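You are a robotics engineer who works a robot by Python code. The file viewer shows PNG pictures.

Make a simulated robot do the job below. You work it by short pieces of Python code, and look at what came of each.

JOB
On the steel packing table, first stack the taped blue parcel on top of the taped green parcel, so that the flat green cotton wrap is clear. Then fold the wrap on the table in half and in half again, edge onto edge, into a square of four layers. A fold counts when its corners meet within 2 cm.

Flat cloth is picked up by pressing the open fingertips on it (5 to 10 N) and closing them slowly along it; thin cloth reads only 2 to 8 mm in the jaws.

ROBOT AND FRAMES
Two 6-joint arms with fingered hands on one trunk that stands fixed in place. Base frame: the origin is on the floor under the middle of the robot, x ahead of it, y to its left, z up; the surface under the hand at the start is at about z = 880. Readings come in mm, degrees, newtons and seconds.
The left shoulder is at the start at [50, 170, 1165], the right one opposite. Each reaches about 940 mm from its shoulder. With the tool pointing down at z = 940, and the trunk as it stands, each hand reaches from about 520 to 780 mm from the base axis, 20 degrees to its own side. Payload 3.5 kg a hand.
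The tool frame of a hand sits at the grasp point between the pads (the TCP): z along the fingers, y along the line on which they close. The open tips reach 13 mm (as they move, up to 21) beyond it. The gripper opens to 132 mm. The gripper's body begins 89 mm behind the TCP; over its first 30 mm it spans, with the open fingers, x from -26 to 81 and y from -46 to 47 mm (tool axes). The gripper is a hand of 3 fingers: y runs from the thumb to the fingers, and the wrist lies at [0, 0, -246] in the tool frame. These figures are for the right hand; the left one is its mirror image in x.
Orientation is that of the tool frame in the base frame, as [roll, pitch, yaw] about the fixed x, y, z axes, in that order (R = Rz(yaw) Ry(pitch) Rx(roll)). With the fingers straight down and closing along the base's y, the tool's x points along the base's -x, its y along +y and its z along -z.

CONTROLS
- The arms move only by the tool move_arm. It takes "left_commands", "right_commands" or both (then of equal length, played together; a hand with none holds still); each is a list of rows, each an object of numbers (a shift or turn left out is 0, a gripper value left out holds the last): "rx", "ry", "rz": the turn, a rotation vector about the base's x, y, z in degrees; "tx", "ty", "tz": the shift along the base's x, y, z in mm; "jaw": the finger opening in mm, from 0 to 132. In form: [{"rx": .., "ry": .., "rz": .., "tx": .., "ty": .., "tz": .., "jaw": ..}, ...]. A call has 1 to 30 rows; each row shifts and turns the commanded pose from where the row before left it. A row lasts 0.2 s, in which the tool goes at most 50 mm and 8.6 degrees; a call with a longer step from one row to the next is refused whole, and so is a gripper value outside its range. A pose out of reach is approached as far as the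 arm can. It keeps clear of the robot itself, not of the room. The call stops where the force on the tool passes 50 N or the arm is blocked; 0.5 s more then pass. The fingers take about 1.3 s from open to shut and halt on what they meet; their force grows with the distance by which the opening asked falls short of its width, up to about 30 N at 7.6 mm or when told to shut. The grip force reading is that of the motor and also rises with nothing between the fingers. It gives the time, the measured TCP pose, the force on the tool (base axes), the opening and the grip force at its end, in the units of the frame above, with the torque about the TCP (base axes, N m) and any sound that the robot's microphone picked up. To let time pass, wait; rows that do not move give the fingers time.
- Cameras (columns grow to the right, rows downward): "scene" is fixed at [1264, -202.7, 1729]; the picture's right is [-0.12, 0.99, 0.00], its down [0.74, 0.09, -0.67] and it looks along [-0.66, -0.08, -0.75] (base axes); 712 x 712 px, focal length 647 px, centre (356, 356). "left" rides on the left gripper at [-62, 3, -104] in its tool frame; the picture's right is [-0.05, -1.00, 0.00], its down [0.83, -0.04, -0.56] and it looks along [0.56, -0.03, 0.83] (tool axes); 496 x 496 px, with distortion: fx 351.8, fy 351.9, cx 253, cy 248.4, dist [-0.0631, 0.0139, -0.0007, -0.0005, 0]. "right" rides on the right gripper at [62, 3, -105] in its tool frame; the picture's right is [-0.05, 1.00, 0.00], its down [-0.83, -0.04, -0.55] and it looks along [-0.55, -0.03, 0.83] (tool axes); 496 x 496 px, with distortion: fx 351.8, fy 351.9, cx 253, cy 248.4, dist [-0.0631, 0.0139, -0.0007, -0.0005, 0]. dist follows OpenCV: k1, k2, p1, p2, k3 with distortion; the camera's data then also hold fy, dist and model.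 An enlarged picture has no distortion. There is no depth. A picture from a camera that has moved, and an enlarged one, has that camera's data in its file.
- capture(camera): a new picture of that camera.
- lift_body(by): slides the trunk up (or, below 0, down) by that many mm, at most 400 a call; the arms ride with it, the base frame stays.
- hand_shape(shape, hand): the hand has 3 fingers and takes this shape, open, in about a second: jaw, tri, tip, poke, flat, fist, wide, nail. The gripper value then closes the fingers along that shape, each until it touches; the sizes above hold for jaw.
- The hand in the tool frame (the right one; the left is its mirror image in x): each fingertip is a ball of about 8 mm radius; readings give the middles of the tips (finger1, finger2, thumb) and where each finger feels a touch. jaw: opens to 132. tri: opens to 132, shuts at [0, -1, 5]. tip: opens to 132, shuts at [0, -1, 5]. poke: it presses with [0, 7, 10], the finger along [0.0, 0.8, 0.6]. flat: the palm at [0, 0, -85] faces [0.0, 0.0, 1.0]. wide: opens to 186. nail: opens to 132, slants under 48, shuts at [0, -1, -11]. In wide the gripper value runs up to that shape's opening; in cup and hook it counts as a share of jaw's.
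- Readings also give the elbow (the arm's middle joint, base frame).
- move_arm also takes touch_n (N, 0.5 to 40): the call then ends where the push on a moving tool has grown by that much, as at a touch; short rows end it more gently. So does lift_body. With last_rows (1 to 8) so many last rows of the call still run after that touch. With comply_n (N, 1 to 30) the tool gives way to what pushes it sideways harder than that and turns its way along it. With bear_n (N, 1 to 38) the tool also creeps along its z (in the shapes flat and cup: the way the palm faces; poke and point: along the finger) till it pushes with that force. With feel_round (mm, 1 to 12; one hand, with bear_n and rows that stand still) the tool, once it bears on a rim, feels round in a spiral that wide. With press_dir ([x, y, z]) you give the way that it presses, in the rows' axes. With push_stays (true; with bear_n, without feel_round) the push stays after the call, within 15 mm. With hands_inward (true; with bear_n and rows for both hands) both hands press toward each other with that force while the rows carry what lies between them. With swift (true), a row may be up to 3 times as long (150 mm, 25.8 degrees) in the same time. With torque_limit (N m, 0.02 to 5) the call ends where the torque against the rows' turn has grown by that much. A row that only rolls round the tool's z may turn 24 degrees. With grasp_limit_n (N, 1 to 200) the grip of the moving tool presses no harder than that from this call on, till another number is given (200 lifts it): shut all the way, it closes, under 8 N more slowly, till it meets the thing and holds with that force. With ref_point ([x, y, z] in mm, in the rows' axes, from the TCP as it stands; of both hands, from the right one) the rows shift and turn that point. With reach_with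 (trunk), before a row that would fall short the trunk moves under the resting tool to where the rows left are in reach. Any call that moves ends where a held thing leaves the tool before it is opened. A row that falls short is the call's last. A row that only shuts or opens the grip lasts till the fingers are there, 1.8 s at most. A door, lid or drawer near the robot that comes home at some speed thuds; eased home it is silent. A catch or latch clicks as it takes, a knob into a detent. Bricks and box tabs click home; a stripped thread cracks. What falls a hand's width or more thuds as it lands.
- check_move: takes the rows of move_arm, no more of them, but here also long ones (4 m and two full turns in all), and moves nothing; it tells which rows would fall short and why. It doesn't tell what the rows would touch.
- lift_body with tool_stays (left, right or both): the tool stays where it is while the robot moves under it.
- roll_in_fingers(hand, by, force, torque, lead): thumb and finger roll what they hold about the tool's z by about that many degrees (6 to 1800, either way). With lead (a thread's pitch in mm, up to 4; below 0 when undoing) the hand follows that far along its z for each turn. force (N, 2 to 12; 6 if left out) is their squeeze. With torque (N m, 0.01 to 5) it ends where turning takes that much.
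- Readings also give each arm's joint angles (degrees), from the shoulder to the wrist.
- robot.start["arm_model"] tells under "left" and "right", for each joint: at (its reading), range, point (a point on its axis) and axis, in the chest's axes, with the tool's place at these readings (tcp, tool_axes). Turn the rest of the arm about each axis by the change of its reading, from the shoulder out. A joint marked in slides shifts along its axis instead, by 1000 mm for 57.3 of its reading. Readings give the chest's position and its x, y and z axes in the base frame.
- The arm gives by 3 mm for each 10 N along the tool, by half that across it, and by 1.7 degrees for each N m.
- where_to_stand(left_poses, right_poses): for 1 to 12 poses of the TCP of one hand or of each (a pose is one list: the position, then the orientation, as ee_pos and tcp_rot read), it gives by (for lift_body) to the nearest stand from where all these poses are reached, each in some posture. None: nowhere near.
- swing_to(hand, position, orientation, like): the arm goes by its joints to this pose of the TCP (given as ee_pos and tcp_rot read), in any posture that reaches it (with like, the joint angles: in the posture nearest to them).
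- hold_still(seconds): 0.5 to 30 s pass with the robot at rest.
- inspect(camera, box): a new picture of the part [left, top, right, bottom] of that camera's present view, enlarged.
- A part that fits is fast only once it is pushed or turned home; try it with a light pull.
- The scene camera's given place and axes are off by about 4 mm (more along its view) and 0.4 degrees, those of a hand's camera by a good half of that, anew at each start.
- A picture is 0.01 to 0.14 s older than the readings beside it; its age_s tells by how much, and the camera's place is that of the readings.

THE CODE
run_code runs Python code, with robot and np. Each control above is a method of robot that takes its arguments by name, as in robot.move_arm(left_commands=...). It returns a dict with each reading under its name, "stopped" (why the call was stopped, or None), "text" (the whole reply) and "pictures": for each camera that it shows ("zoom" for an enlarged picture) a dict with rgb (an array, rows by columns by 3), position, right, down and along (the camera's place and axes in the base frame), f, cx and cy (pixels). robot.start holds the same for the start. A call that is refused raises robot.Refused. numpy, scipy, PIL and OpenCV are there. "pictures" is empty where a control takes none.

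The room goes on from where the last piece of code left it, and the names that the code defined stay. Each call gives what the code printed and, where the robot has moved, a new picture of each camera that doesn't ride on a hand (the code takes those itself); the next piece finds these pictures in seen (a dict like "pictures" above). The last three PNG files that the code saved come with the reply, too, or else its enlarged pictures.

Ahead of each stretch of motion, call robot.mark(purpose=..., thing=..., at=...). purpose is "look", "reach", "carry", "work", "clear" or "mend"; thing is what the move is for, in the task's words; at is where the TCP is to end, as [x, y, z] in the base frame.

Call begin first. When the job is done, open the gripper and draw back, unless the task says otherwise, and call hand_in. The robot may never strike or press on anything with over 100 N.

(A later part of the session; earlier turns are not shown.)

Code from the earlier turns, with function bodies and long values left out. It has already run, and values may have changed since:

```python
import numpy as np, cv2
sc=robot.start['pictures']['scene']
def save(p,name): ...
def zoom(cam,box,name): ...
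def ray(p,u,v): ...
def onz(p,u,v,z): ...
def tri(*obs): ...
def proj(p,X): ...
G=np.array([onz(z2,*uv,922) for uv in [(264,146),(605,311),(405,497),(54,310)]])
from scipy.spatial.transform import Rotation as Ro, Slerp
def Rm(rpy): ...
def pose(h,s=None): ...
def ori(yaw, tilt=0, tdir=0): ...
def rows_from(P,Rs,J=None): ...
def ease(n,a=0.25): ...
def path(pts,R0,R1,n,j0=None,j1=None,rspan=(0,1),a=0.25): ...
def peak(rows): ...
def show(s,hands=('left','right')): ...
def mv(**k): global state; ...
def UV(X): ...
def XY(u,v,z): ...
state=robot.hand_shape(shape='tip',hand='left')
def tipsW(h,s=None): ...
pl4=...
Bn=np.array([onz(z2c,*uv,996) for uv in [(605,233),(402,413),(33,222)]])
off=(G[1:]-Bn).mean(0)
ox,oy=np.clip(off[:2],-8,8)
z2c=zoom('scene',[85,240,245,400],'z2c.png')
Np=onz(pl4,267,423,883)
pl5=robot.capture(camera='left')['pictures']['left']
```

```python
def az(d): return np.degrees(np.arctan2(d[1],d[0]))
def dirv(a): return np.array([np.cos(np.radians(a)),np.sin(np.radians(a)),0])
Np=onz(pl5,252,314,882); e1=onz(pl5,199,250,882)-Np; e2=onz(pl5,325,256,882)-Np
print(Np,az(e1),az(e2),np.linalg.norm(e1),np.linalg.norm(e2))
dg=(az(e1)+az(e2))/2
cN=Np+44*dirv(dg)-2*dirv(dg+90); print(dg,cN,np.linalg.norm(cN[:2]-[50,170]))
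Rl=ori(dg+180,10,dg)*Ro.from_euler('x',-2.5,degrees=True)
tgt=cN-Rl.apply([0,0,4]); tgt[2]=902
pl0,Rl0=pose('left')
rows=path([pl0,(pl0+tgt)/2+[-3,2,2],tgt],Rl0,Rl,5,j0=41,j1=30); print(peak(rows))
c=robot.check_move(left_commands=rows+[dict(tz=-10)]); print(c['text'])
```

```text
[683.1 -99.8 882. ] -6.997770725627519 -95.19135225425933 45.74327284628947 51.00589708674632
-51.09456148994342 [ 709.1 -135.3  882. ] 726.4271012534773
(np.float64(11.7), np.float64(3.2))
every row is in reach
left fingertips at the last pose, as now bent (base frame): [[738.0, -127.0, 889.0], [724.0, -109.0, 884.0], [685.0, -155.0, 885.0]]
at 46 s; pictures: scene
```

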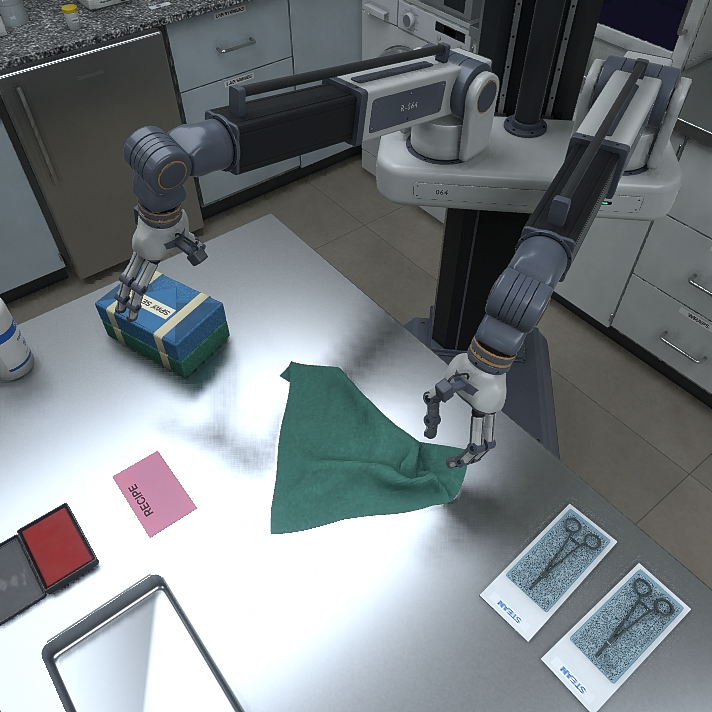

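```python
robot.mark(purpose='mend',thing='near corner of the green cotton wrap, to spread it flat again',at=[709,-135,893])
mv(left_commands=rows)
mv(left_commands=[dict(tz=-3)]*6,touch_n=3); show(state,['left']); print(tipsW('left'))
pl6=robot.capture(camera='left')['pictures']['left']; save(pl6,'l6.png')
rows=[dict(jaw=30)]*2+[dict(jaw=float(j)) for j in np.linspace(26,0,8)]+[dict(jaw=0)]*2
mv(left_commands=rows,bear_n=6,press_dir=[0,0,-1],grasp_limit_n=25); show(state,['left']); print(tipsW('left'))
pl7=robot.capture(camera='left')['pictures']['left']; save(pl7,'l7.png')
za=zoom('scene',[380,400,500,520],'za.png')
```

```text
t 48.1 stopped stopped in row 4 (left hand): the force on the tool changed by as much as was asked; the commanded pose now lies on the row's line, as far along as the tool got
left [707.7, -135.0, 897.1] [177.7, 10.0, 128.8] F [0.5, -0.1, -0.8] M [0.03, 0.02, 0.01] open 29.9 grip 0.1 tips [[-12.5, 22.0, 4.6], [12.1, 23.1, 5.2], [-0.1, -23.5, 3.7]] q [-24.0, 87.9, 0.0, 15.0, 2.6, -77.9, 62.7]
    left joints allow a turn about the tool's z of: [230.0, -110.0]
    chest position: [1.4, -1.1, 1164.2]
    stopped in row 4 (left hand): the force on the tool changed by as much as was asked; the commanded pose now lies on the row's line, as far along as the tool got
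[[ 733.1 -131.2  895.6]
 [ 718.8 -111.7  890.8]
 [ 690.1 -150.3  892.5]]
t 52.0 stopped None
left [708.6, -134.0, 896.3] [177.5, 10.0, 128.8] F [1.3, 1.5, 5.7] M [0.07, 0.06, 0.01] open 0.0 grip 25.0 tips [[-11.8, 4.0, 5.3], [11.7, 0.8, 4.0], [-0.3, -3.0, 3.9]] q [-24.0, 87.8, 0.0, 15.0, 2.5, -77.8, 62.6]
    left_mean force: [-0.04, 0.11, 5.84]
    right_mean force: [-0.01, -0.1, -0.06]
    left joints allow a turn about the tool's z of: [230.0, -110.0]
    chest position: [1.0, -0.8, 1164.2]
[[ 719.7 -141.1  893.3]
 [ 702.6 -124.9  890.4]
 [ 707.  -136.5  892.4]]
at 52 s; pictures: scene, l6.png, l7.png, za.png
```

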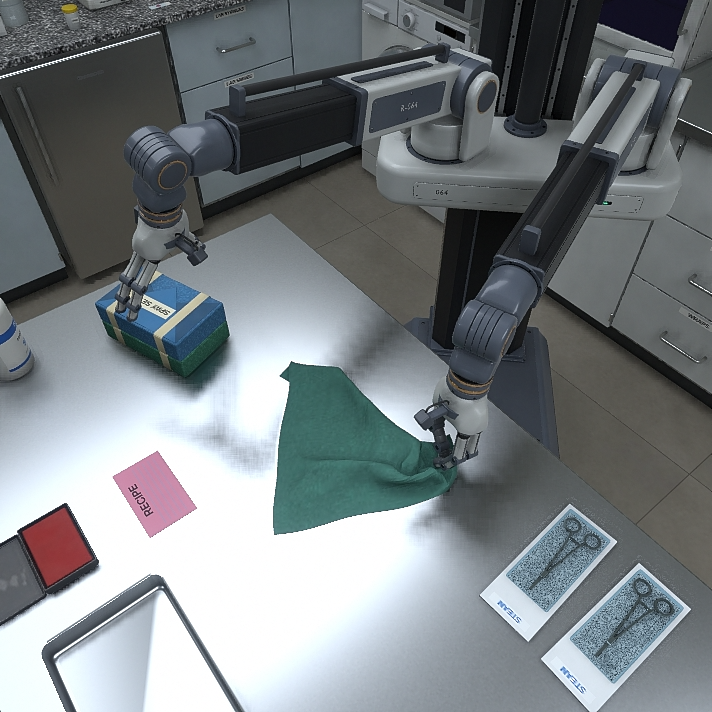

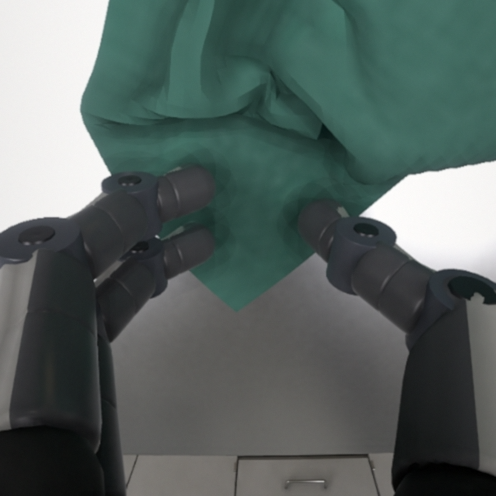

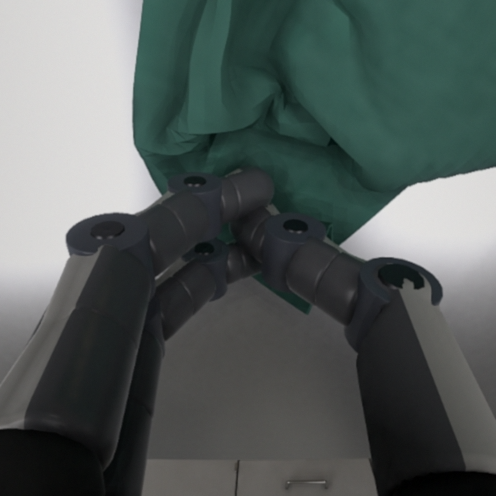

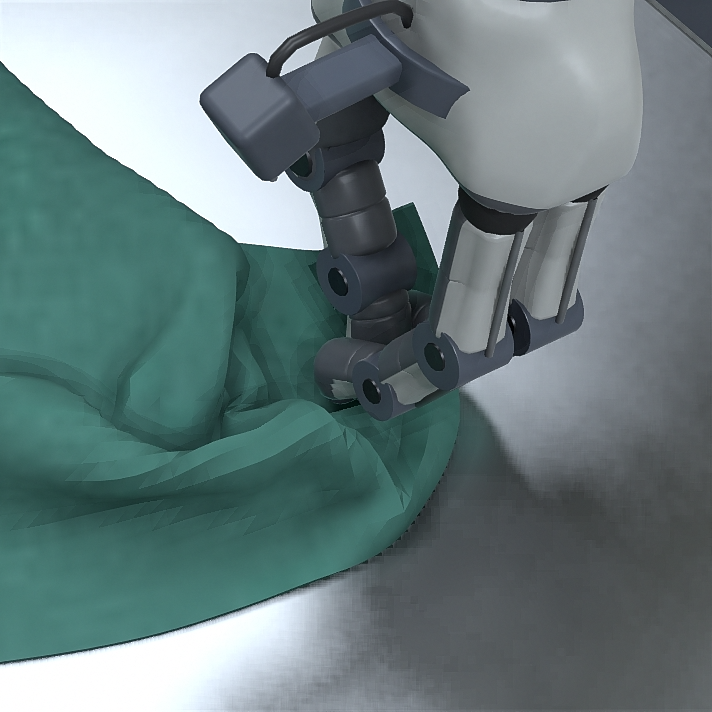

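```python
robot.mark(purpose='mend',thing='green cotton wrap: straighten its edge and reach for the neighbouring corner',at=[660,-30,918])
state=robot.hand_shape(shape='tip',hand='right')
pl0,Rl0=pose('left'); p0,R0=pose('right')
n=14
lr=path([pl0,pl0+[-3,5,14],[690,-92,918],[660,-28,918]],Rl0,ori(80,6,-30),n,rspan=(0.1,1))
rr=path([p0,[640,-470,1015],[765,-320,965]],R0,ori(160,11,-14),n,j0=132,j1=32)
print(peak(lr),peak(rr))
c=robot.check_move(left_commands=lr,right_commands=rr); print(c['text'])
if 'every row is in reach' in c['text']:
    mv(left_commands=lr,right_commands=rr); show(state)
    pl8=robot.capture(camera='left')['pictures']['left']; save(pl8,'l8.png')
    pr8=robot.capture(camera='right')['pictures']['right']; save(pr8,'r8.png')
    za=zoom('scene',[260,300,560,600],'za.png')
```

```text
(np.float64(12.3), np.float64(4.8)) (np.float64(32.9), np.float64(8.4))
every row is in reach
left fingertips at the last pose, as now bent (base frame): [[658.0, -42.0, 913.0], [659.0, -17.0, 915.0], [663.0, -30.0, 916.0]]
right fingertips at the last pose, as now bent (base frame): [[781.0, -245.0, 960.0], [803.0, -253.0, 964.0], [740.0, -390.0, 960.0]]
t 57.1 stopped None
left [660.2, -29.3, 917.4] [174.1, 2.1, 80.1] F [0.5, -0.2, -0.1] M [0.02, -0.01, -0.04] open 0.0 grip 25.0 tips [[-12.0, 1.9, 5.0], [12.2, -2.1, 3.5], [0.0, -0.2, 2.4]] q [-17.6, 89.9, 0.0, 11.2, 1.3, -83.8, 7.8]
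right [764.1, -320.1, 964.9] [178.9, 10.8, 159.7] F [0.2, -0.2, 0.4] M [0.01, -0.02, -0.02] open 32.1 grip 0.1 tips [[11.7, 23.6, 5.8], [-12.1, 24.3, 5.0], [-0.5, -25.4, 4.0]] q [11.7, 93.7, 0.0, 15.1, -0.5, -82.8, -81.5]
    left joints allow a turn about the tool's z of: [180.0, -160.0]
    right joints allow a turn about the tool's z of: [250.0, -90.0]
    chest position: [1.6, -0.6, 1164.2]
at 58 s; pictures: scene, l8.png, r8.png, za.png
```

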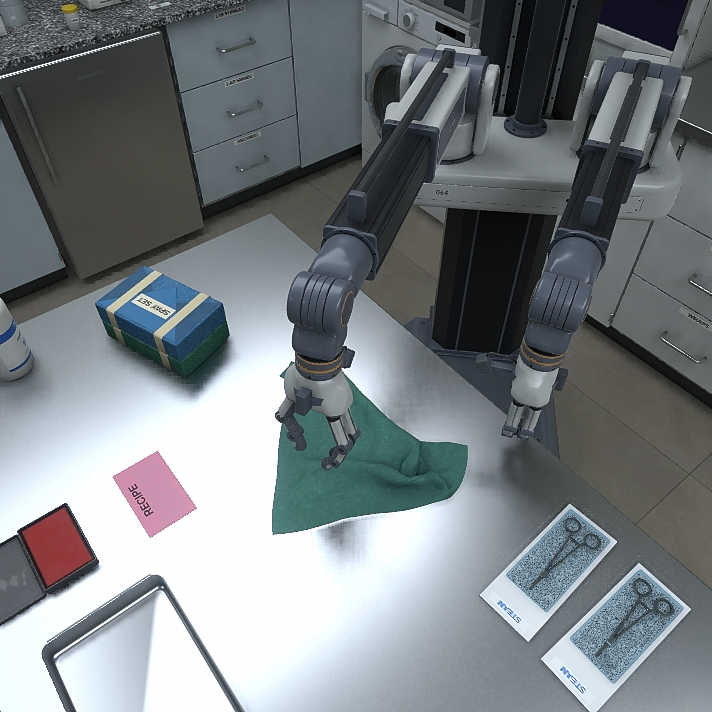

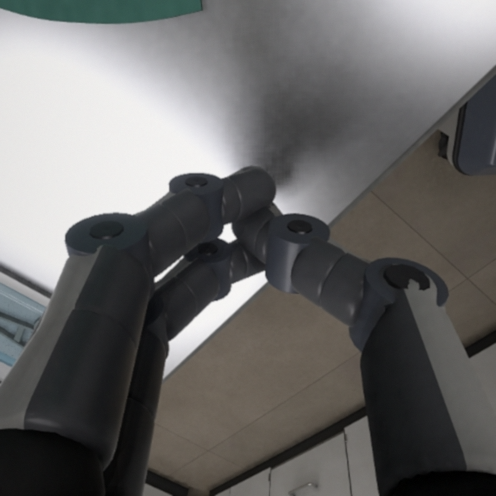

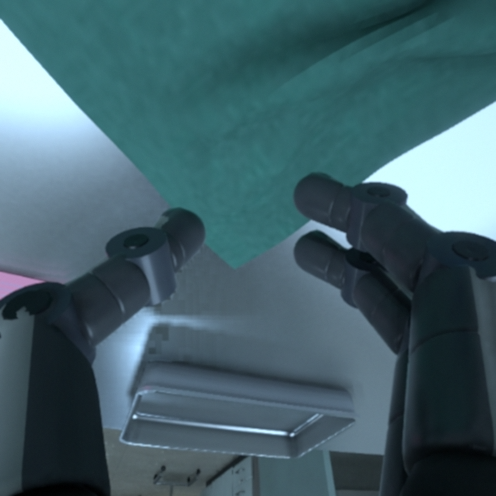

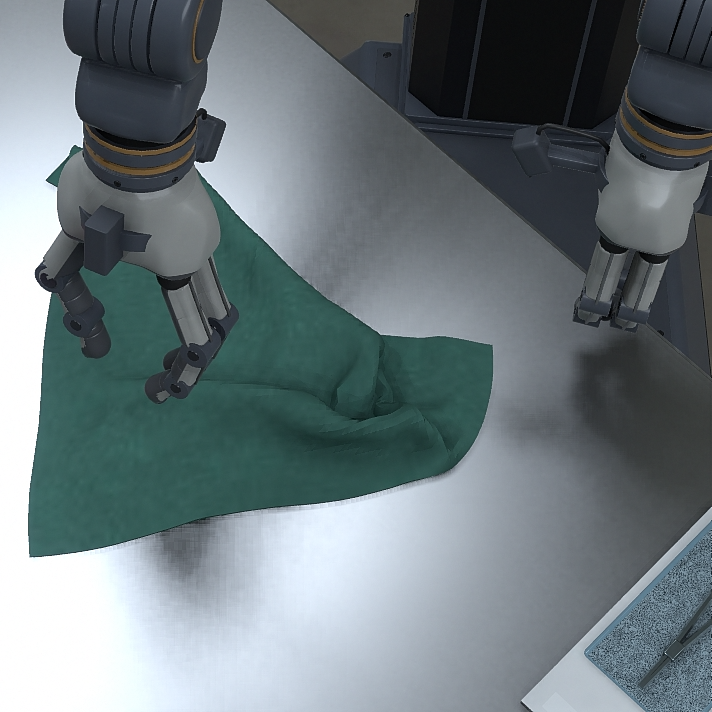

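```python
Ns=onz(za,492,345,882); print('N scene',Ns, 'earlier scene',onz(sc,467,445,882), 'left cam',onz(pl8,203,10,882))
def pinch_ori(yaw,pitch,pdir,roll): return ori(yaw,pitch,pdir)*Ro.from_euler('x',-roll,degrees=True)
def lev(pitch,jaw,extra=1.4,cap=20): 
    s=max(jaw+17,cap); return np.degrees(np.arcsin((12*np.sin(np.radians(abs(pitch)))+extra)/s))
def cop(h,s=None):
    s=s or state; F=np.array(s.get(h+'_mean force',s[h+'_wrist_force']),float); M=np.array(s[h+'_moment'],float)*1000
    p,Rr=pose(h,s); r=np.array([(-M[1]+(-12)*F[0])/F[2],(M[0]+(-12)*F[1])/F[2],-12]); return Rr.inv().apply(r),F
Np=onz(pl8,203,10,882); Np=np.array([682,-99,882.]); dg=-51
cN=Np+47*dirv(dg)-2*dirv(dg+90)
Rl=pinch_ori(dg+180,7,dg,lev(7,38))
tgt=cN-Rl.apply([0,0,4.5]); tgt[2]=902
pl0,Rl0=pose('left')
rows=path([pl0,[695,-105,917],tgt],Rl0,Rl,9,j0=0,j1=38,rspan=(0,0.9)); print(peak(rows))
c=robot.check_move(left_commands=rows+[dict(tz=-10)]); print(c['text'])
if 'every row is in reach' in c['text']:
    robot.mark(purpose='mend',thing='near corner of the green cotton wrap, second try',at=cN.round().tolist())
    mv(left_commands=rows)
    mv(left_commands=[dict(tz=-3)]*6,touch_n=3)
    mv(left_commands=[dict()]*4,bear_n=8,press_dir=[0,0,-1],push_stays=True); show(state,['left']); print(tipsW('left'),cop('left'))
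    pl6=robot.capture(camera='left')['pictures']['left']; save(pl6,'l6.png')
```

```text
N scene [677.6 -95.6 882. ] earlier scene [677.  -96.1 882. ] left cam [672.  -99.7 882. ]
(np.float64(16.7), np.float64(7.4))
every row is in reach
left fingertips at the last pose, as now bent (base frame): [[720.0, -144.0, 889.0], [701.0, -129.0, 888.0], [710.0, -137.0, 890.0]]
t 65.2 stopped None
left [709.2, -136.1, 896.1] [177.3, 6.9, 129.2] F [-1.2, 0.4, 7.1] M [-0.17, 0.2, -0.03] open 37.2 grip 0.1 tips [[-12.4, 26.8, 4.6], [12.3, 27.3, 5.1], [0.3, -28.2, 4.9]] q [-24.8, 88.1, 0.0, 15.7, 0.6, -80.6, 64.0]
    left_mean force: [-0.63, 0.23, 6.73]
    left_still pressing with: 8
    left_touch: [-, -, [5.2, -31.2, 13.7]]
    right_mean force: [-0.3, -0.14, -0.07]
    left joints allow a turn about the tool's z of: [230.0, -100.0]
    chest position: [-0.0, -0.0, 1164.5]
[[ 738.1 -128.9  894.3]
 [ 723.1 -109.6  890.8]
 [ 687.8 -154.1  889.9]] (array([ -0.4, -38.9,  10.3]), array([-0.6,  0.2,  6.7]))
at 65 s; pictures: scene, l6.png
```

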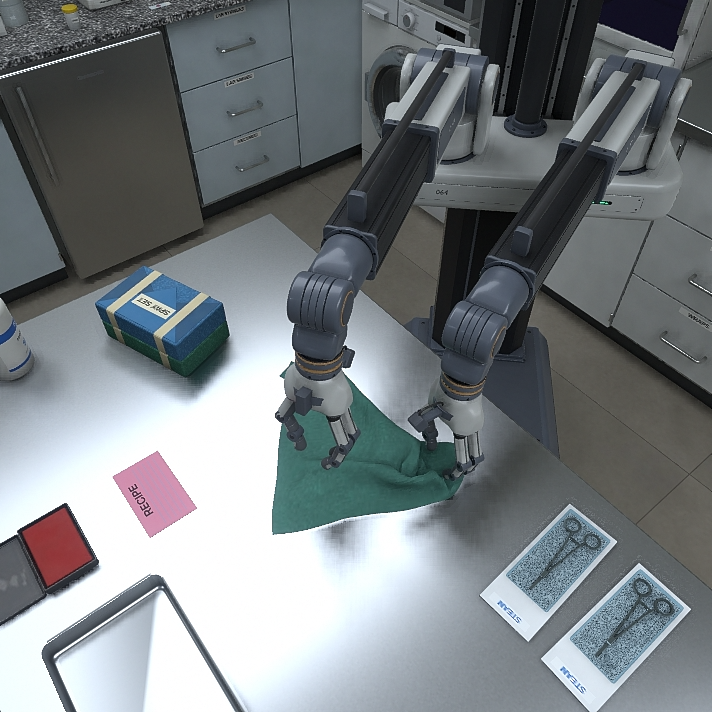

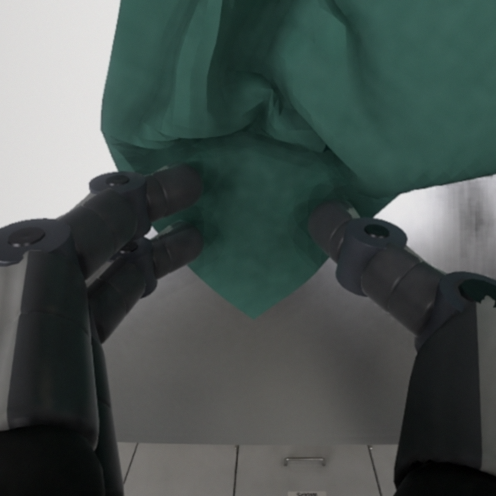

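```python
def rollrow(h,deg,**k):
    p,Rr=pose(h); ax=Rr.apply([1,0,0])*(-deg); return dict(rx=float(ax[0]),ry=float(ax[1]),rz=float(ax[2]),**k)
mv(left_commands=[rollrow('left',-1.0),dict(),dict(),dict()],bear_n=9,press_dir=[0,0,-1],push_stays=True); show(state,['left']); print(tipsW('left'),cop('left'))
print(onz(pl6,254,320,882))
```

```text
t 66.2 stopped None
left [709.5, -135.9, 895.8] [178.2, 7.1, 129.3] F [0.1, 0.2, 9.2] M [-0.12, 0.16, -0.02] open 37.1 grip 0.1 tips [[-12.4, 26.8, 4.6], [12.3, 27.3, 5.1], [0.3, -28.2, 4.9]] q [-24.4, 88.0, 0.0, 15.8, 1.6, -80.9, 63.6]
    left_mean force: [-0.32, 0.43, 8.87]
    left_still pressing with: 9
    left_touch: [-, -, [5.1, -30.8, 14.4]]
    right_mean force: [0.07, 0.1, 0.03]
    left joints allow a turn about the tool's z of: [230.0, -100.0]
    chest position: [0.1, 0.1, 1164.5]
[[ 738.4 -128.7  893.6]
 [ 723.3 -109.5  890.1]
 [ 688.1 -154.   890. ]] (array([  1.7, -22.9,  11.2]), array([-0.3,  0.4,  8.9]))
[674.4 -99.9 882. ]
at 66 s; pictures: scene
```

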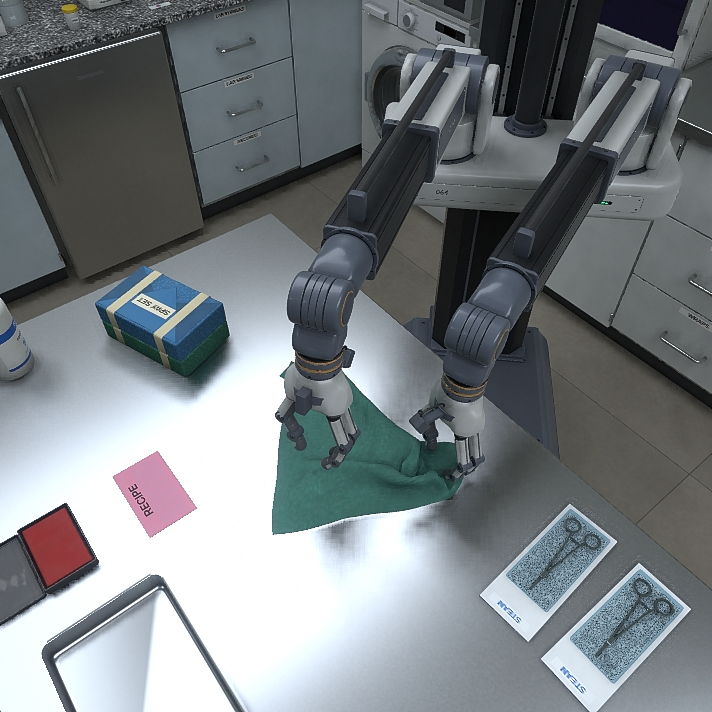

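```python
js=np.linspace(37,0,11); ang=[np.degrees(np.arcsin(1.4/max(j+17,22))) for j in js]
rows=[rollrow('left',ang[i]-ang[i-1],jaw=float(js[i])) for i in range(1,11)]+[dict(jaw=0)]*2
mv(left_commands=rows,bear_n=8,press_dir=[0,0,-1],grasp_limit_n=25); show(state,['left']); print(tipsW('left'),cop('left'))
pl7=robot.capture(camera='left')['pictures']['left']; save(pl7,'l7.png')
za=zoom('scene',[380,400,500,520],'za.png')
```

```text
t 69.0 stopped None
left [708.0, -136.3, 891.2] [176.0, 6.8, 129.0] F [-0.3, 1.1, 9.3] M [0.13, 0.04, -0.02] open 5.6 grip 25.3 tips [[-11.6, -0.4, 0.7], [11.9, 7.9, 2.6], [-1.3, -1.7, -0.6]] q [-25.2, 87.7, 0.0, 15.6, -0.7, -79.8, 64.4]
    left_mean force: [0.2, 1.07, 7.82]
    left_touch: [-, [16.2, 5.2, 11.5], -]
    right_mean force: [0.03, 0.22, -0.07]
    left joints allow a turn about the tool's z of: [230.0, -100.0]
    chest position: [0.1, 0.1, 1164.5]
[[ 715.  -145.5  891.9]
 [ 707.  -122.2  887.8]
 [ 707.4 -138.4  891.8]] (array([16.4,  4.5, 10.5]), array([0.2, 1.1, 7.8]))
at 69 s; pictures: scene, l7.png, za.png
```

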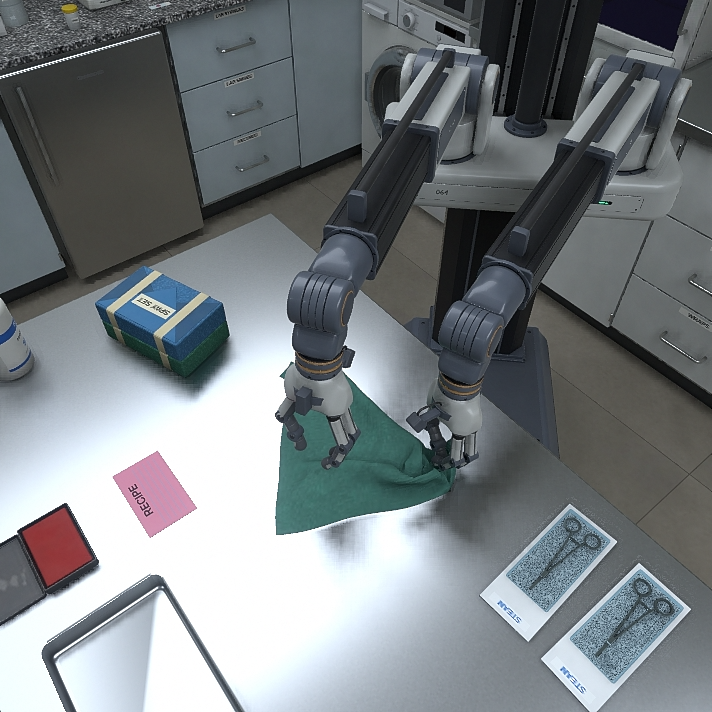

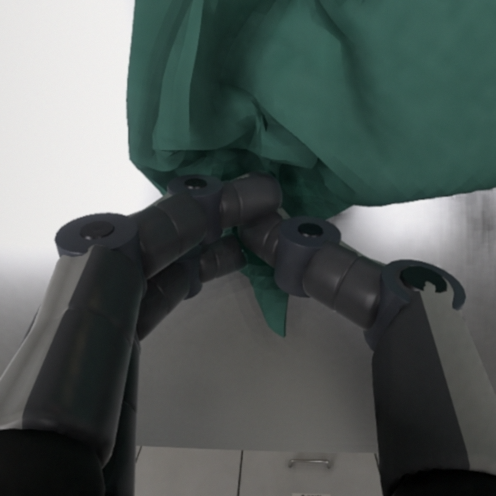

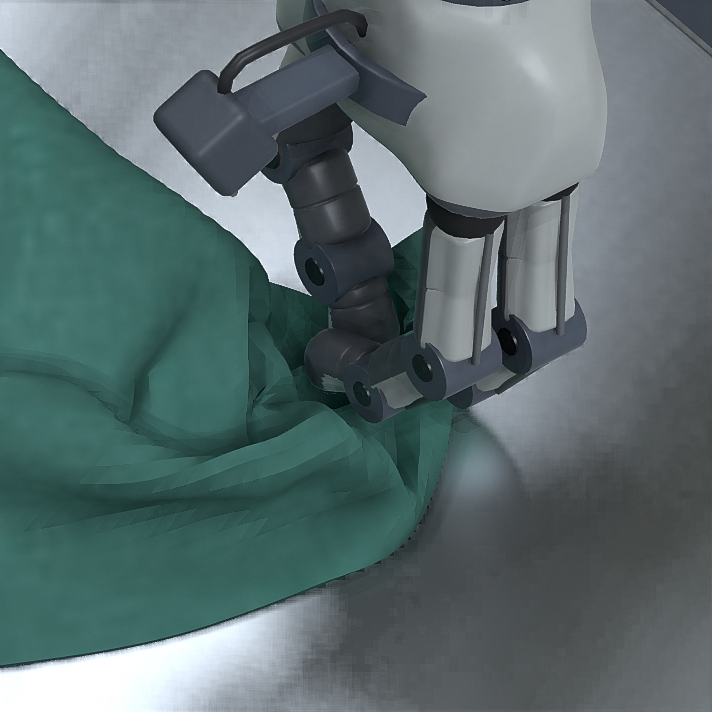

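```python
robot.mark(purpose='mend',thing='green cotton wrap: straighten its edge',at=[665,-35,915])
mv(left_commands=[dict(tz=5),dict(tz=9,tx=-2,ty=3),dict(tz=7,tx=-5,ty=9)]); show(state,['left'])
if state['left_opening']>1.0:
    pl0,Rl0=pose('left')
    lr=path([pl0,[662,-30,915]],Rl0,ori(85,5,-30),9); print(peak(lr))
    mv(left_commands=lr); show(state)
pl8=robot.capture(camera='left')['pictures']['left']; save(pl8,'l8.png')
pr8=robot.capture(camera='right')['pictures']['right']; save(pr8,'r8.png')
za=zoom('scene',[260,300,560,600],'za.png')
```

```text
t 70.3 stopped None
left [702.1, -124.7, 910.3] [176.0, 6.8, 129.0] F [0.2, -0.7, 1.0] M [0.0, 0.02, -0.02] open 0.9 grip 25.2 tips [[-12.0, -2.1, 1.6], [11.7, 7.5, 4.2], [0.0, -2.4, 0.7]] q [-24.5, 89.2, 0.0, 14.9, -0.6, -81.2, 63.7]
    left joints allow a turn about the tool's z of: [230.0, -100.0]
    chest position: [1.9, -0.2, 1164.1]
at 70 s; pictures: scene, l8.png, r8.png, za.png
```

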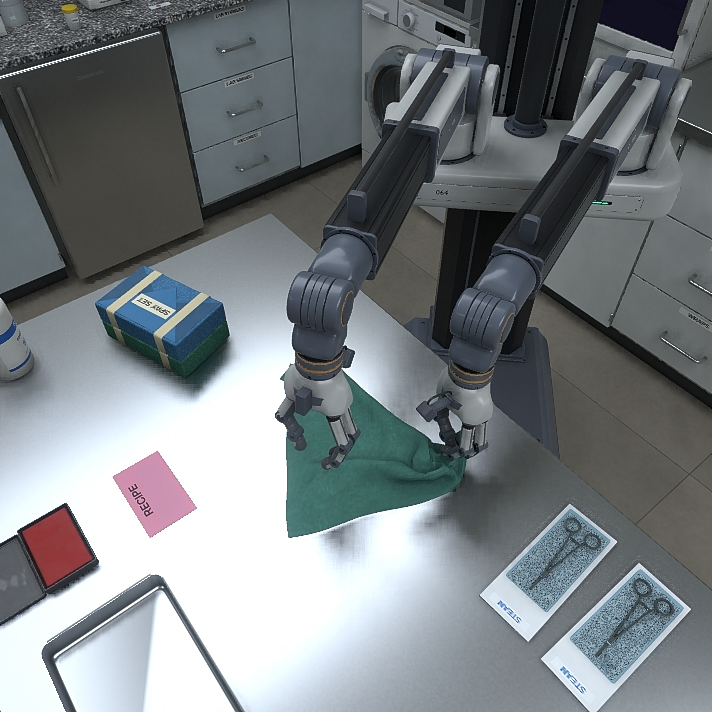

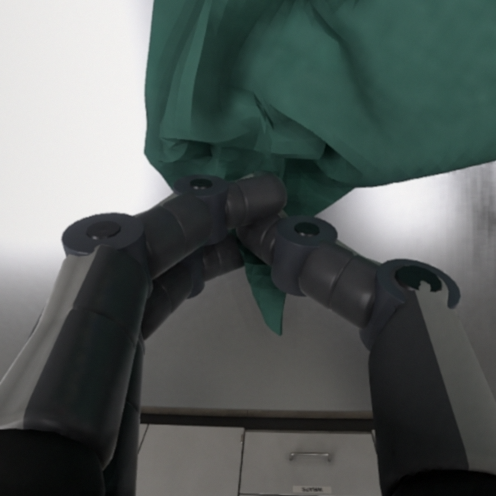

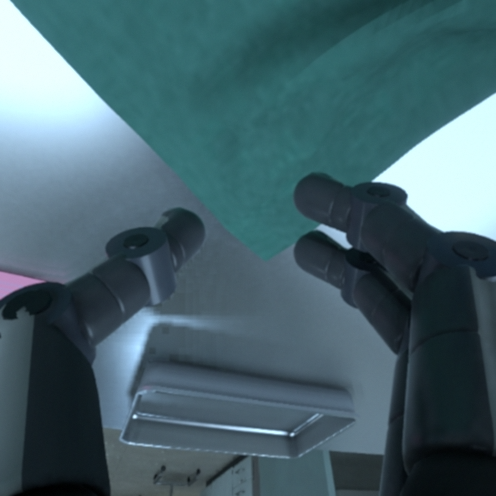

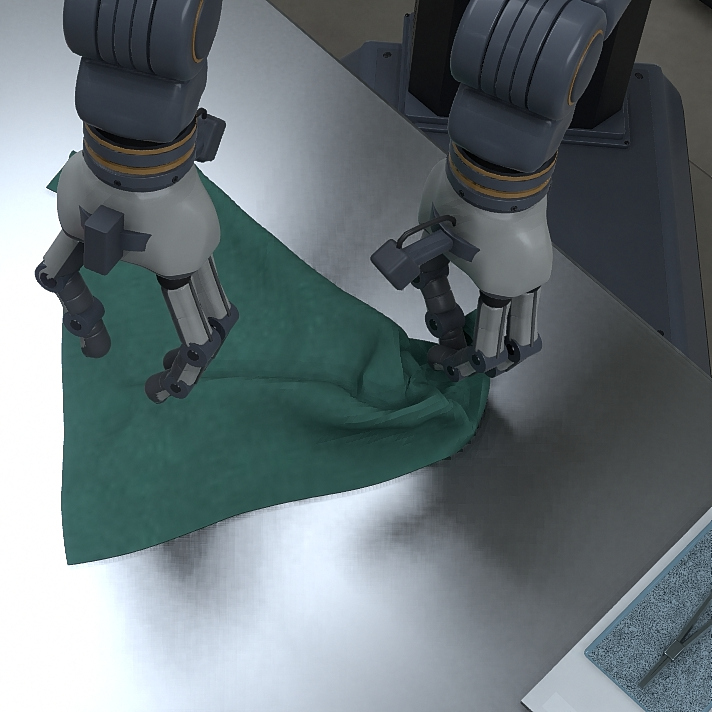

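```python
pl0,Rl0=pose('left')
lr=path([pl0,[622,-25,918]],Rl0,ori(92,3,-30),10); print(peak(lr))
mv(left_commands=lr); show(state)
pl8=robot.capture(camera='left')['pictures']['left']; save(pl8,'l8.png')
pr8=robot.capture(camera='right')['pictures']['right']; save(pr8,'r8.png')
za=zoom('scene',[260,300,560,600],'za.png')
```

```text
(np.float64(15.6), np.float64(4.6))
t 72.7 stopped None
left [621.6, -24.8, 916.7] [177.4, 1.6, 92.1] F [0.0, -0.1, -0.2] M [0.0, -0.01, 0.03] open 0.7 grip 24.3 tips [[-11.6, -3.3, -0.7], [11.7, 7.5, 4.2], [-0.5, -1.5, 0.0]] q [-18.5, 90.0, 0.0, 9.7, 0.7, -86.9, 20.5]
right [764.3, -320.0, 964.7] [178.8, 10.8, 159.7] F [-0.2, -0.4, 1.0] M [-0.02, 0.0, -0.04] open 32.1 grip 0.0 tips [[11.7, 23.6, 5.8], [-12.1, 24.3, 5.0], [-0.5, -25.4, 4.0]] q [11.7, 93.6, 0.0, 15.1, -0.5, -82.8, -81.5]
    left joints allow a turn about the tool's z of: [190.0, -150.0]
    chest position: [1.8, -0.1, 1164.1]
at 73 s; pictures: scene, l8.png, r8.png, za.png
```

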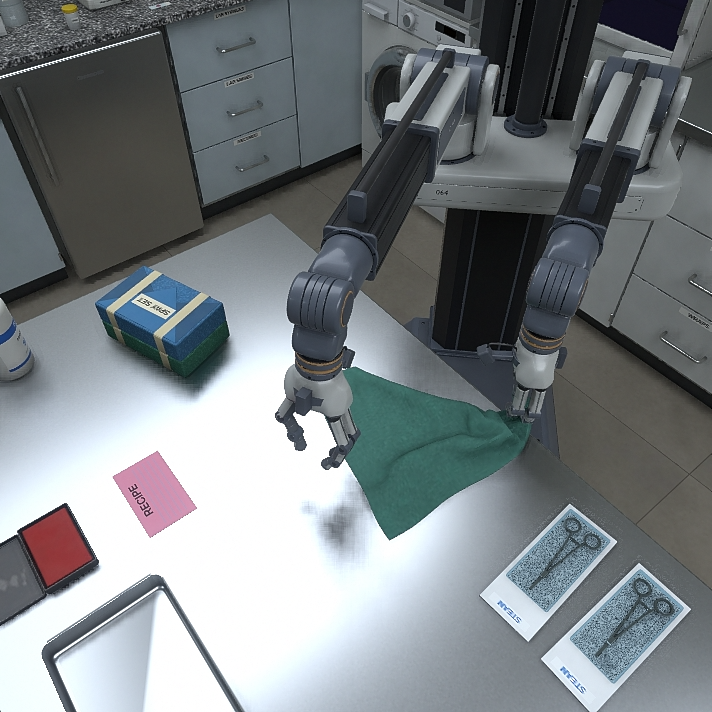

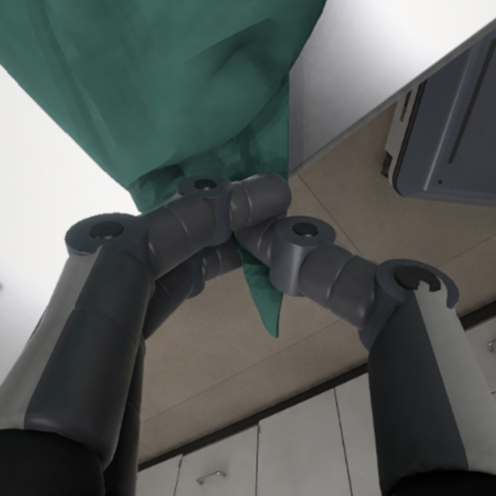

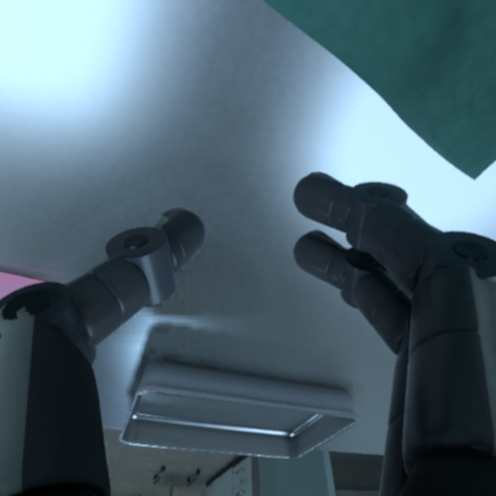

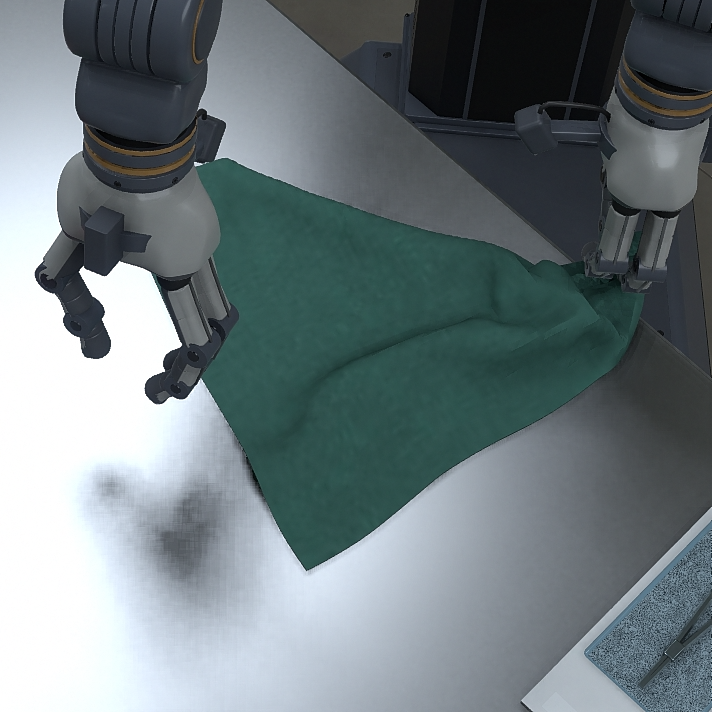

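```python
print('L',onz(pr8,474,180,882),onz(za,307,571,882))
robot.mark(purpose='mend',thing='neighbouring corner of the green cotton wrap',at=[775,-140,935])
pl0,Rl0=pose('left'); p0,R0=pose('right'); n=9
lr=path([pl0,[550,-28,920]],Rl0,ori(98,0,0),n)
rr=path([p0,[765,-150,940]],R0,ori(190,8,5),n,j0=32,j1=38)
print(peak(lr),peak(rr))
c=robot.check_move(left_commands=lr,right_commands=rr); print(c['text'])
if 'every row is in reach' in c['text']:
    mv(left_commands=lr,right_commands=rr); show(state)
    pr9=robot.capture(camera='right')['pictures']['right']; save(pr9,'r9.png')
    za=zoom('scene',[280,300,580,600],'za.png')
```

```text
L [ 851.4 -208.1  882. ] [ 850.3 -203.7  882. ]
(np.float64(9.7), np.float64(0.9)) (np.float64(23.3), np.float64(4.1))
every row is in reach
left fingertips at the last pose, as now bent (base frame): [[549.0, -40.0, 920.0], [557.0, -15.0, 916.0], [550.0, -28.0, 920.0]]
right fingertips at the last pose, as now bent (base frame): [[750.0, -129.0, 934.0], [774.0, -124.0, 937.0], [770.0, -175.0, 937.0]]
t 74.8 stopped None
left [551.5, -28.2, 920.3] [179.9, 0.4, 97.8] F [-0.3, 0.4, 0.3] M [0.0, -0.03, -0.01] open 0.7 grip 24.7 tips [[-11.6, -3.3, -0.7], [11.7, 7.5, 4.2], [-0.5, -1.5, 0.0]] q [-21.5, 90.3, 0.0, 6.7, 0.3, -90.0, 29.5]
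right [765.2, -148.9, 941.2] [-179.2, 7.9, -170.0] F [-0.1, -0.3, -0.1] M [0.02, 0.01, 0.01] open 38.5 grip 0.0 tips [[12.2, 27.3, 5.5], [-11.9, 26.6, 5.5], [0.2, -28.2, 3.4]] q [-1.5, 91.9, 0.0, 14.9, 0.4, -83.8, -98.5]
    left joints allow a turn about the tool's z of: [200.0, -140.0]
    right joints allow a turn about the tool's z of: [270.0, -70.0]
    chest position: [1.7, 0.1, 1164.2]
at 75 s; pictures: scene, r9.png, za.png
```

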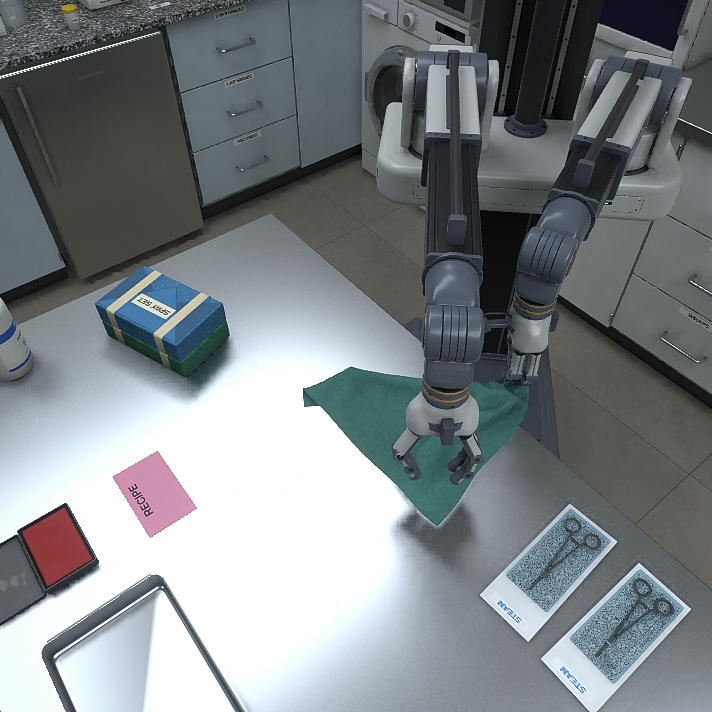

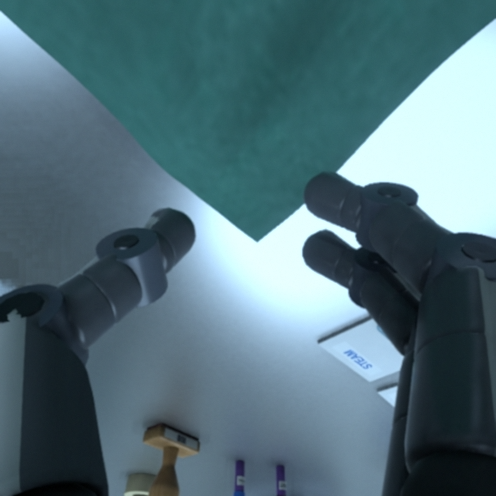

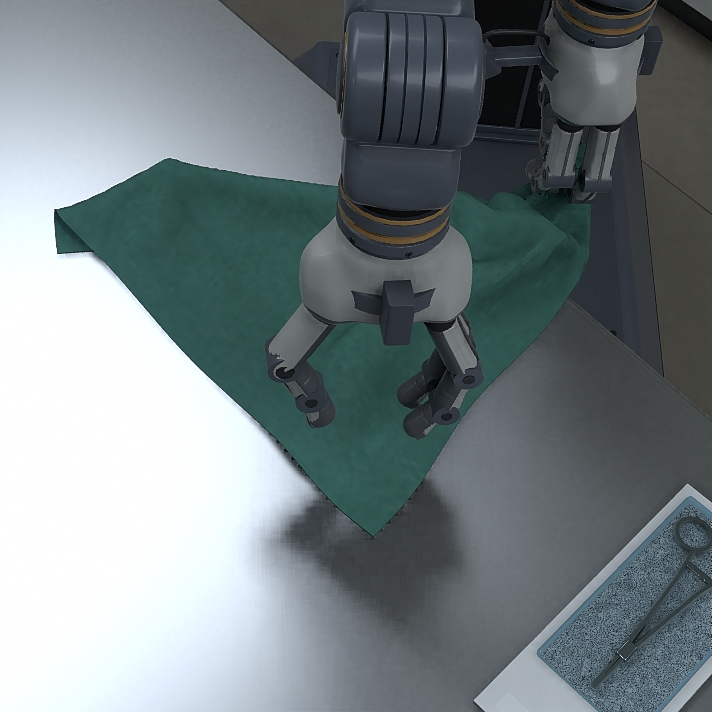

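```python
Lp=onz(pr9,257,241,882); e1=onz(pr9,165,170,882)-Lp; e2=onz(pr9,340,167,882)-Lp
print(Lp,onz(za,374,537,882),az(e1),az(e2),np.linalg.norm(e1),np.linalg.norm(e2))
dg=az(e1/np.linalg.norm(e1)+e2/np.linalg.norm(e2))
cL=Lp+44*dirv(dg)+1.5*dirv(dg-90); dist=np.linalg.norm(cL[:2]-[51.5,-170]); print(dg,cL,dist)
pit=max(0,np.degrees(np.arcsin((dist-696)/250))); print(pit)
Rr_=pinch_ori(dg,pit,dg+180,lev(pit,38,1.0)); print(lev(pit,38,1.0))
tgt=cL-Rr_.apply([0,0,4.5]); tgt[2]=902
p0,R0=pose('right')
rows=path([p0,tgt],R0,Rr_,4); print(peak(rows))
c=robot.check_move(right_commands=rows+[dict(tz=-10)]); print(c['text'])
if 'every row is in reach' in c['text']:
    mv(right_commands=rows)
    mv(right_commands=[dict(tz=-3)]*6,touch_n=3)
    mv(right_commands=[dict()]*4,bear_n=9,press_dir=[0,0,-1],push_stays=True); show(state); print(tipsW('right'),cop('right'))
    pr10=robot.capture(camera='right')['pictures']['right']; save(pr10,'r10.png')
```

```text
[ 820.4 -142.3  882. ] [ 820.7 -137.4  882. ] -128.20948667474605 146.75509453769652 64.76860875230385 62.50491759672709
-170.72719606852476 [ 776.7 -147.9  882. ] 725.5563883961261
6.78970528075974
2.5204798063461964
(np.float64(12.3), np.float64(1.1))
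every row is in reach
right fingertips at the last pose, as now bent (base frame): [[761.0, -125.0, 886.0], [784.0, -121.0, 889.0], [781.0, -177.0, 886.0]]
t 78.3 stopped None
left [551.1, -28.2, 920.4] [179.9, 0.4, 97.8] F [-0.5, -0.5, 0.0] M [0.0, -0.02, 0.03] open 0.7 grip 25.3 tips [[-11.6, -3.3, -0.7], [11.7, 7.5, 4.2], [-0.5, -1.5, 0.0]] q [-21.5, 90.3, 0.0, 6.7, 0.3, -90.0, 29.4]
right [775.7, -148.4, 895.4] [178.0, 7.2, -170.6] F [0.7, -0.8, 9.3] M [-0.29, -0.08, -0.01] open 37.4 grip 0.1 tips [[12.2, 27.3, 5.5], [-11.9, 26.6, 5.5], [0.2, -28.2, 3.4]] q [-0.6, 88.0, 0.0, 15.8, 3.2, -81.2, -99.3]
    left_mean force: [0.0, -0.2, -0.37]
    right_mean force: [-0.07, -0.91, 7.31]
    right_still pressing with: 9
    right_touch: [-, -, [4.9, -30.8, 14.1]]
    right joints allow a turn about the tool's z of: [270.0, -70.0]
    chest position: [0.1, -0.0, 1164.4]
[[ 759.8 -123.2  889.4]
 [ 783.5 -120.   892.4]
 [ 780.6 -176.   891. ]] (array([ -3.1, -39.9,  11.1]), array([-0.1, -0.9,  7.3]))
at 78 s; pictures: scene, r10.png
```

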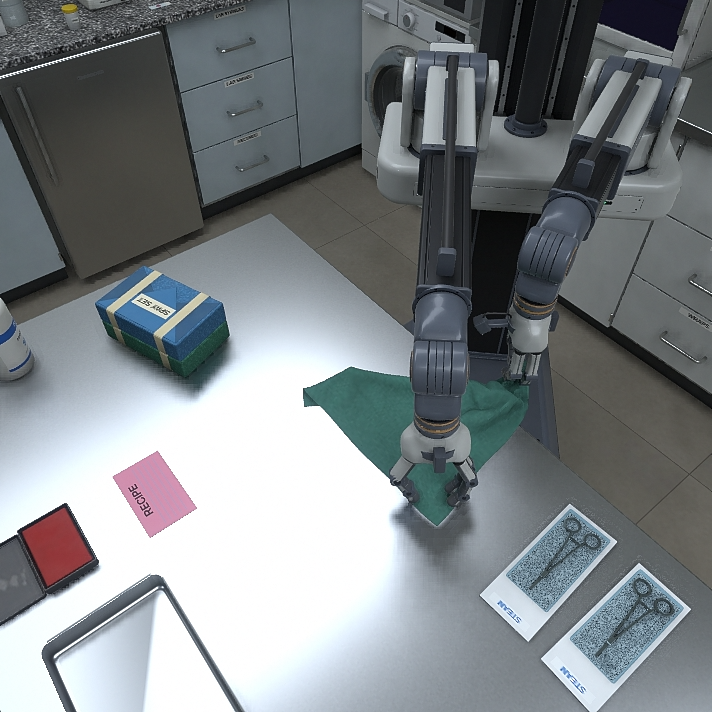

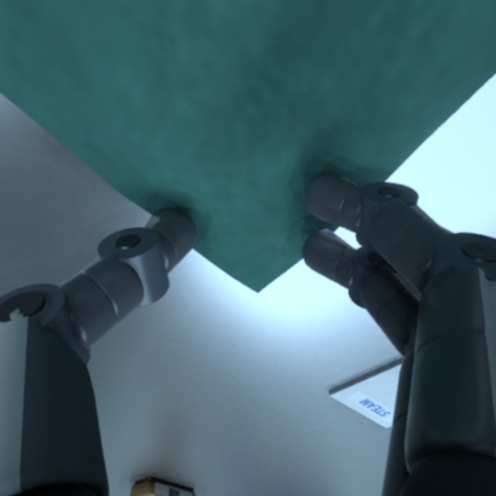

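```python
mv(right_commands=[rollrow('right',-1.1),dict(),dict(),dict()],bear_n=9,press_dir=[0,0,-1],push_stays=True); show(state,['right']); cp=cop('right'); print(tipsW('right'),cp)
if -24<cp[0][1]<18:
    js=np.linspace(37,0,11); ang=[np.degrees(np.arcsin(1.1/max(j+19,24))) for j in js]
    rows=[rollrow('right',ang[i]-ang[i-1],jaw=float(js[i])) for i in range(1,11)]+[dict(jaw=0)]*2
    mv(right_commands=rows,bear_n=8,press_dir=[0,0,-1],grasp_limit_n=25); show(state); print(tipsW('right'),cop('right'))
    pr11=robot.capture(camera='right')['pictures']['right']; save(pr11,'r11.png')
    za=zoom('scene',[375,430,495,550],'za.png')
```

```text
t 79.3 stopped None
right [775.7, -149.6, 896.3] [178.7, 7.2, -170.6] F [1.3, -0.1, 9.3] M [-0.19, -0.03, 0.01] open 37.8 grip 0.1 tips [[12.2, 27.3, 5.5], [-11.9, 26.6, 5.5], [0.2, -28.2, 3.4]] q [-0.8, 88.0, 0.0, 15.8, 2.4, -81.1, -98.9]
    left_mean force: [0.19, 0.05, 0.28]
    right_mean force: [0.65, -0.32, 8.79]
    right_still pressing with: 9
    right_touch: [[16.6, 26.6, 14.5], -, [5.8, -30.9, 14.1]]
    right joints allow a turn about the tool's z of: [270.0, -70.0]
    chest position: [0.1, 0.1, 1164.4]
[[ 759.9 -124.4  889.9]
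 [ 783.6 -121.2  892.9]
 [ 780.6 -177.3  892.3]] (array([  2.5, -21.6,  11.3]), array([ 0.7, -0.3,  8.8]))
t 82.0 stopped None
left [551.2, -28.1, 920.6] [179.9, 0.4, 97.8] F [1.0, -0.1, -0.4] M [-0.02, -0.02, 0.01] open 0.7 grip 25.3 tips [[-11.6, -3.3, -0.7], [11.7, 7.5, 4.2], [-0.5, -1.5, 0.0]] q [-21.5, 90.3, 0.0, 6.7, 0.3, -90.1, 29.4]
right [774.2, -147.6, 892.0] [177.4, 7.2, -170.6] F [0.9, 1.9, 8.3] M [0.02, 0.09, -0.03] open 9.0 grip 25.2 tips [[11.7, 6.3, 2.2], [-11.9, 7.1, 2.9], [0.1, -4.9, 0.4]] q [-0.4, 87.7, 0.0, 15.8, 3.8, -81.1, -99.5]
    left_mean force: [-0.04, -0.14, -0.26]
    right_mean force: [-0.2, 0.82, 7.58]
    right_touch: [[15.8, 4.4, 9.9], -, -]
    right joints allow a turn about the tool's z of: [270.0, -70.0]
    chest position: [0.2, 0.2, 1164.4]
[[ 761.9 -143.1  888.6]
 [ 785.  -138.5  890.9]
 [ 775.  -152.4  891.4]] (array([12.6,  2.7, 10.6]), array([-0.2,  0.8,  7.6]))
at 82 s; pictures: scene, r11.png, za.png
```

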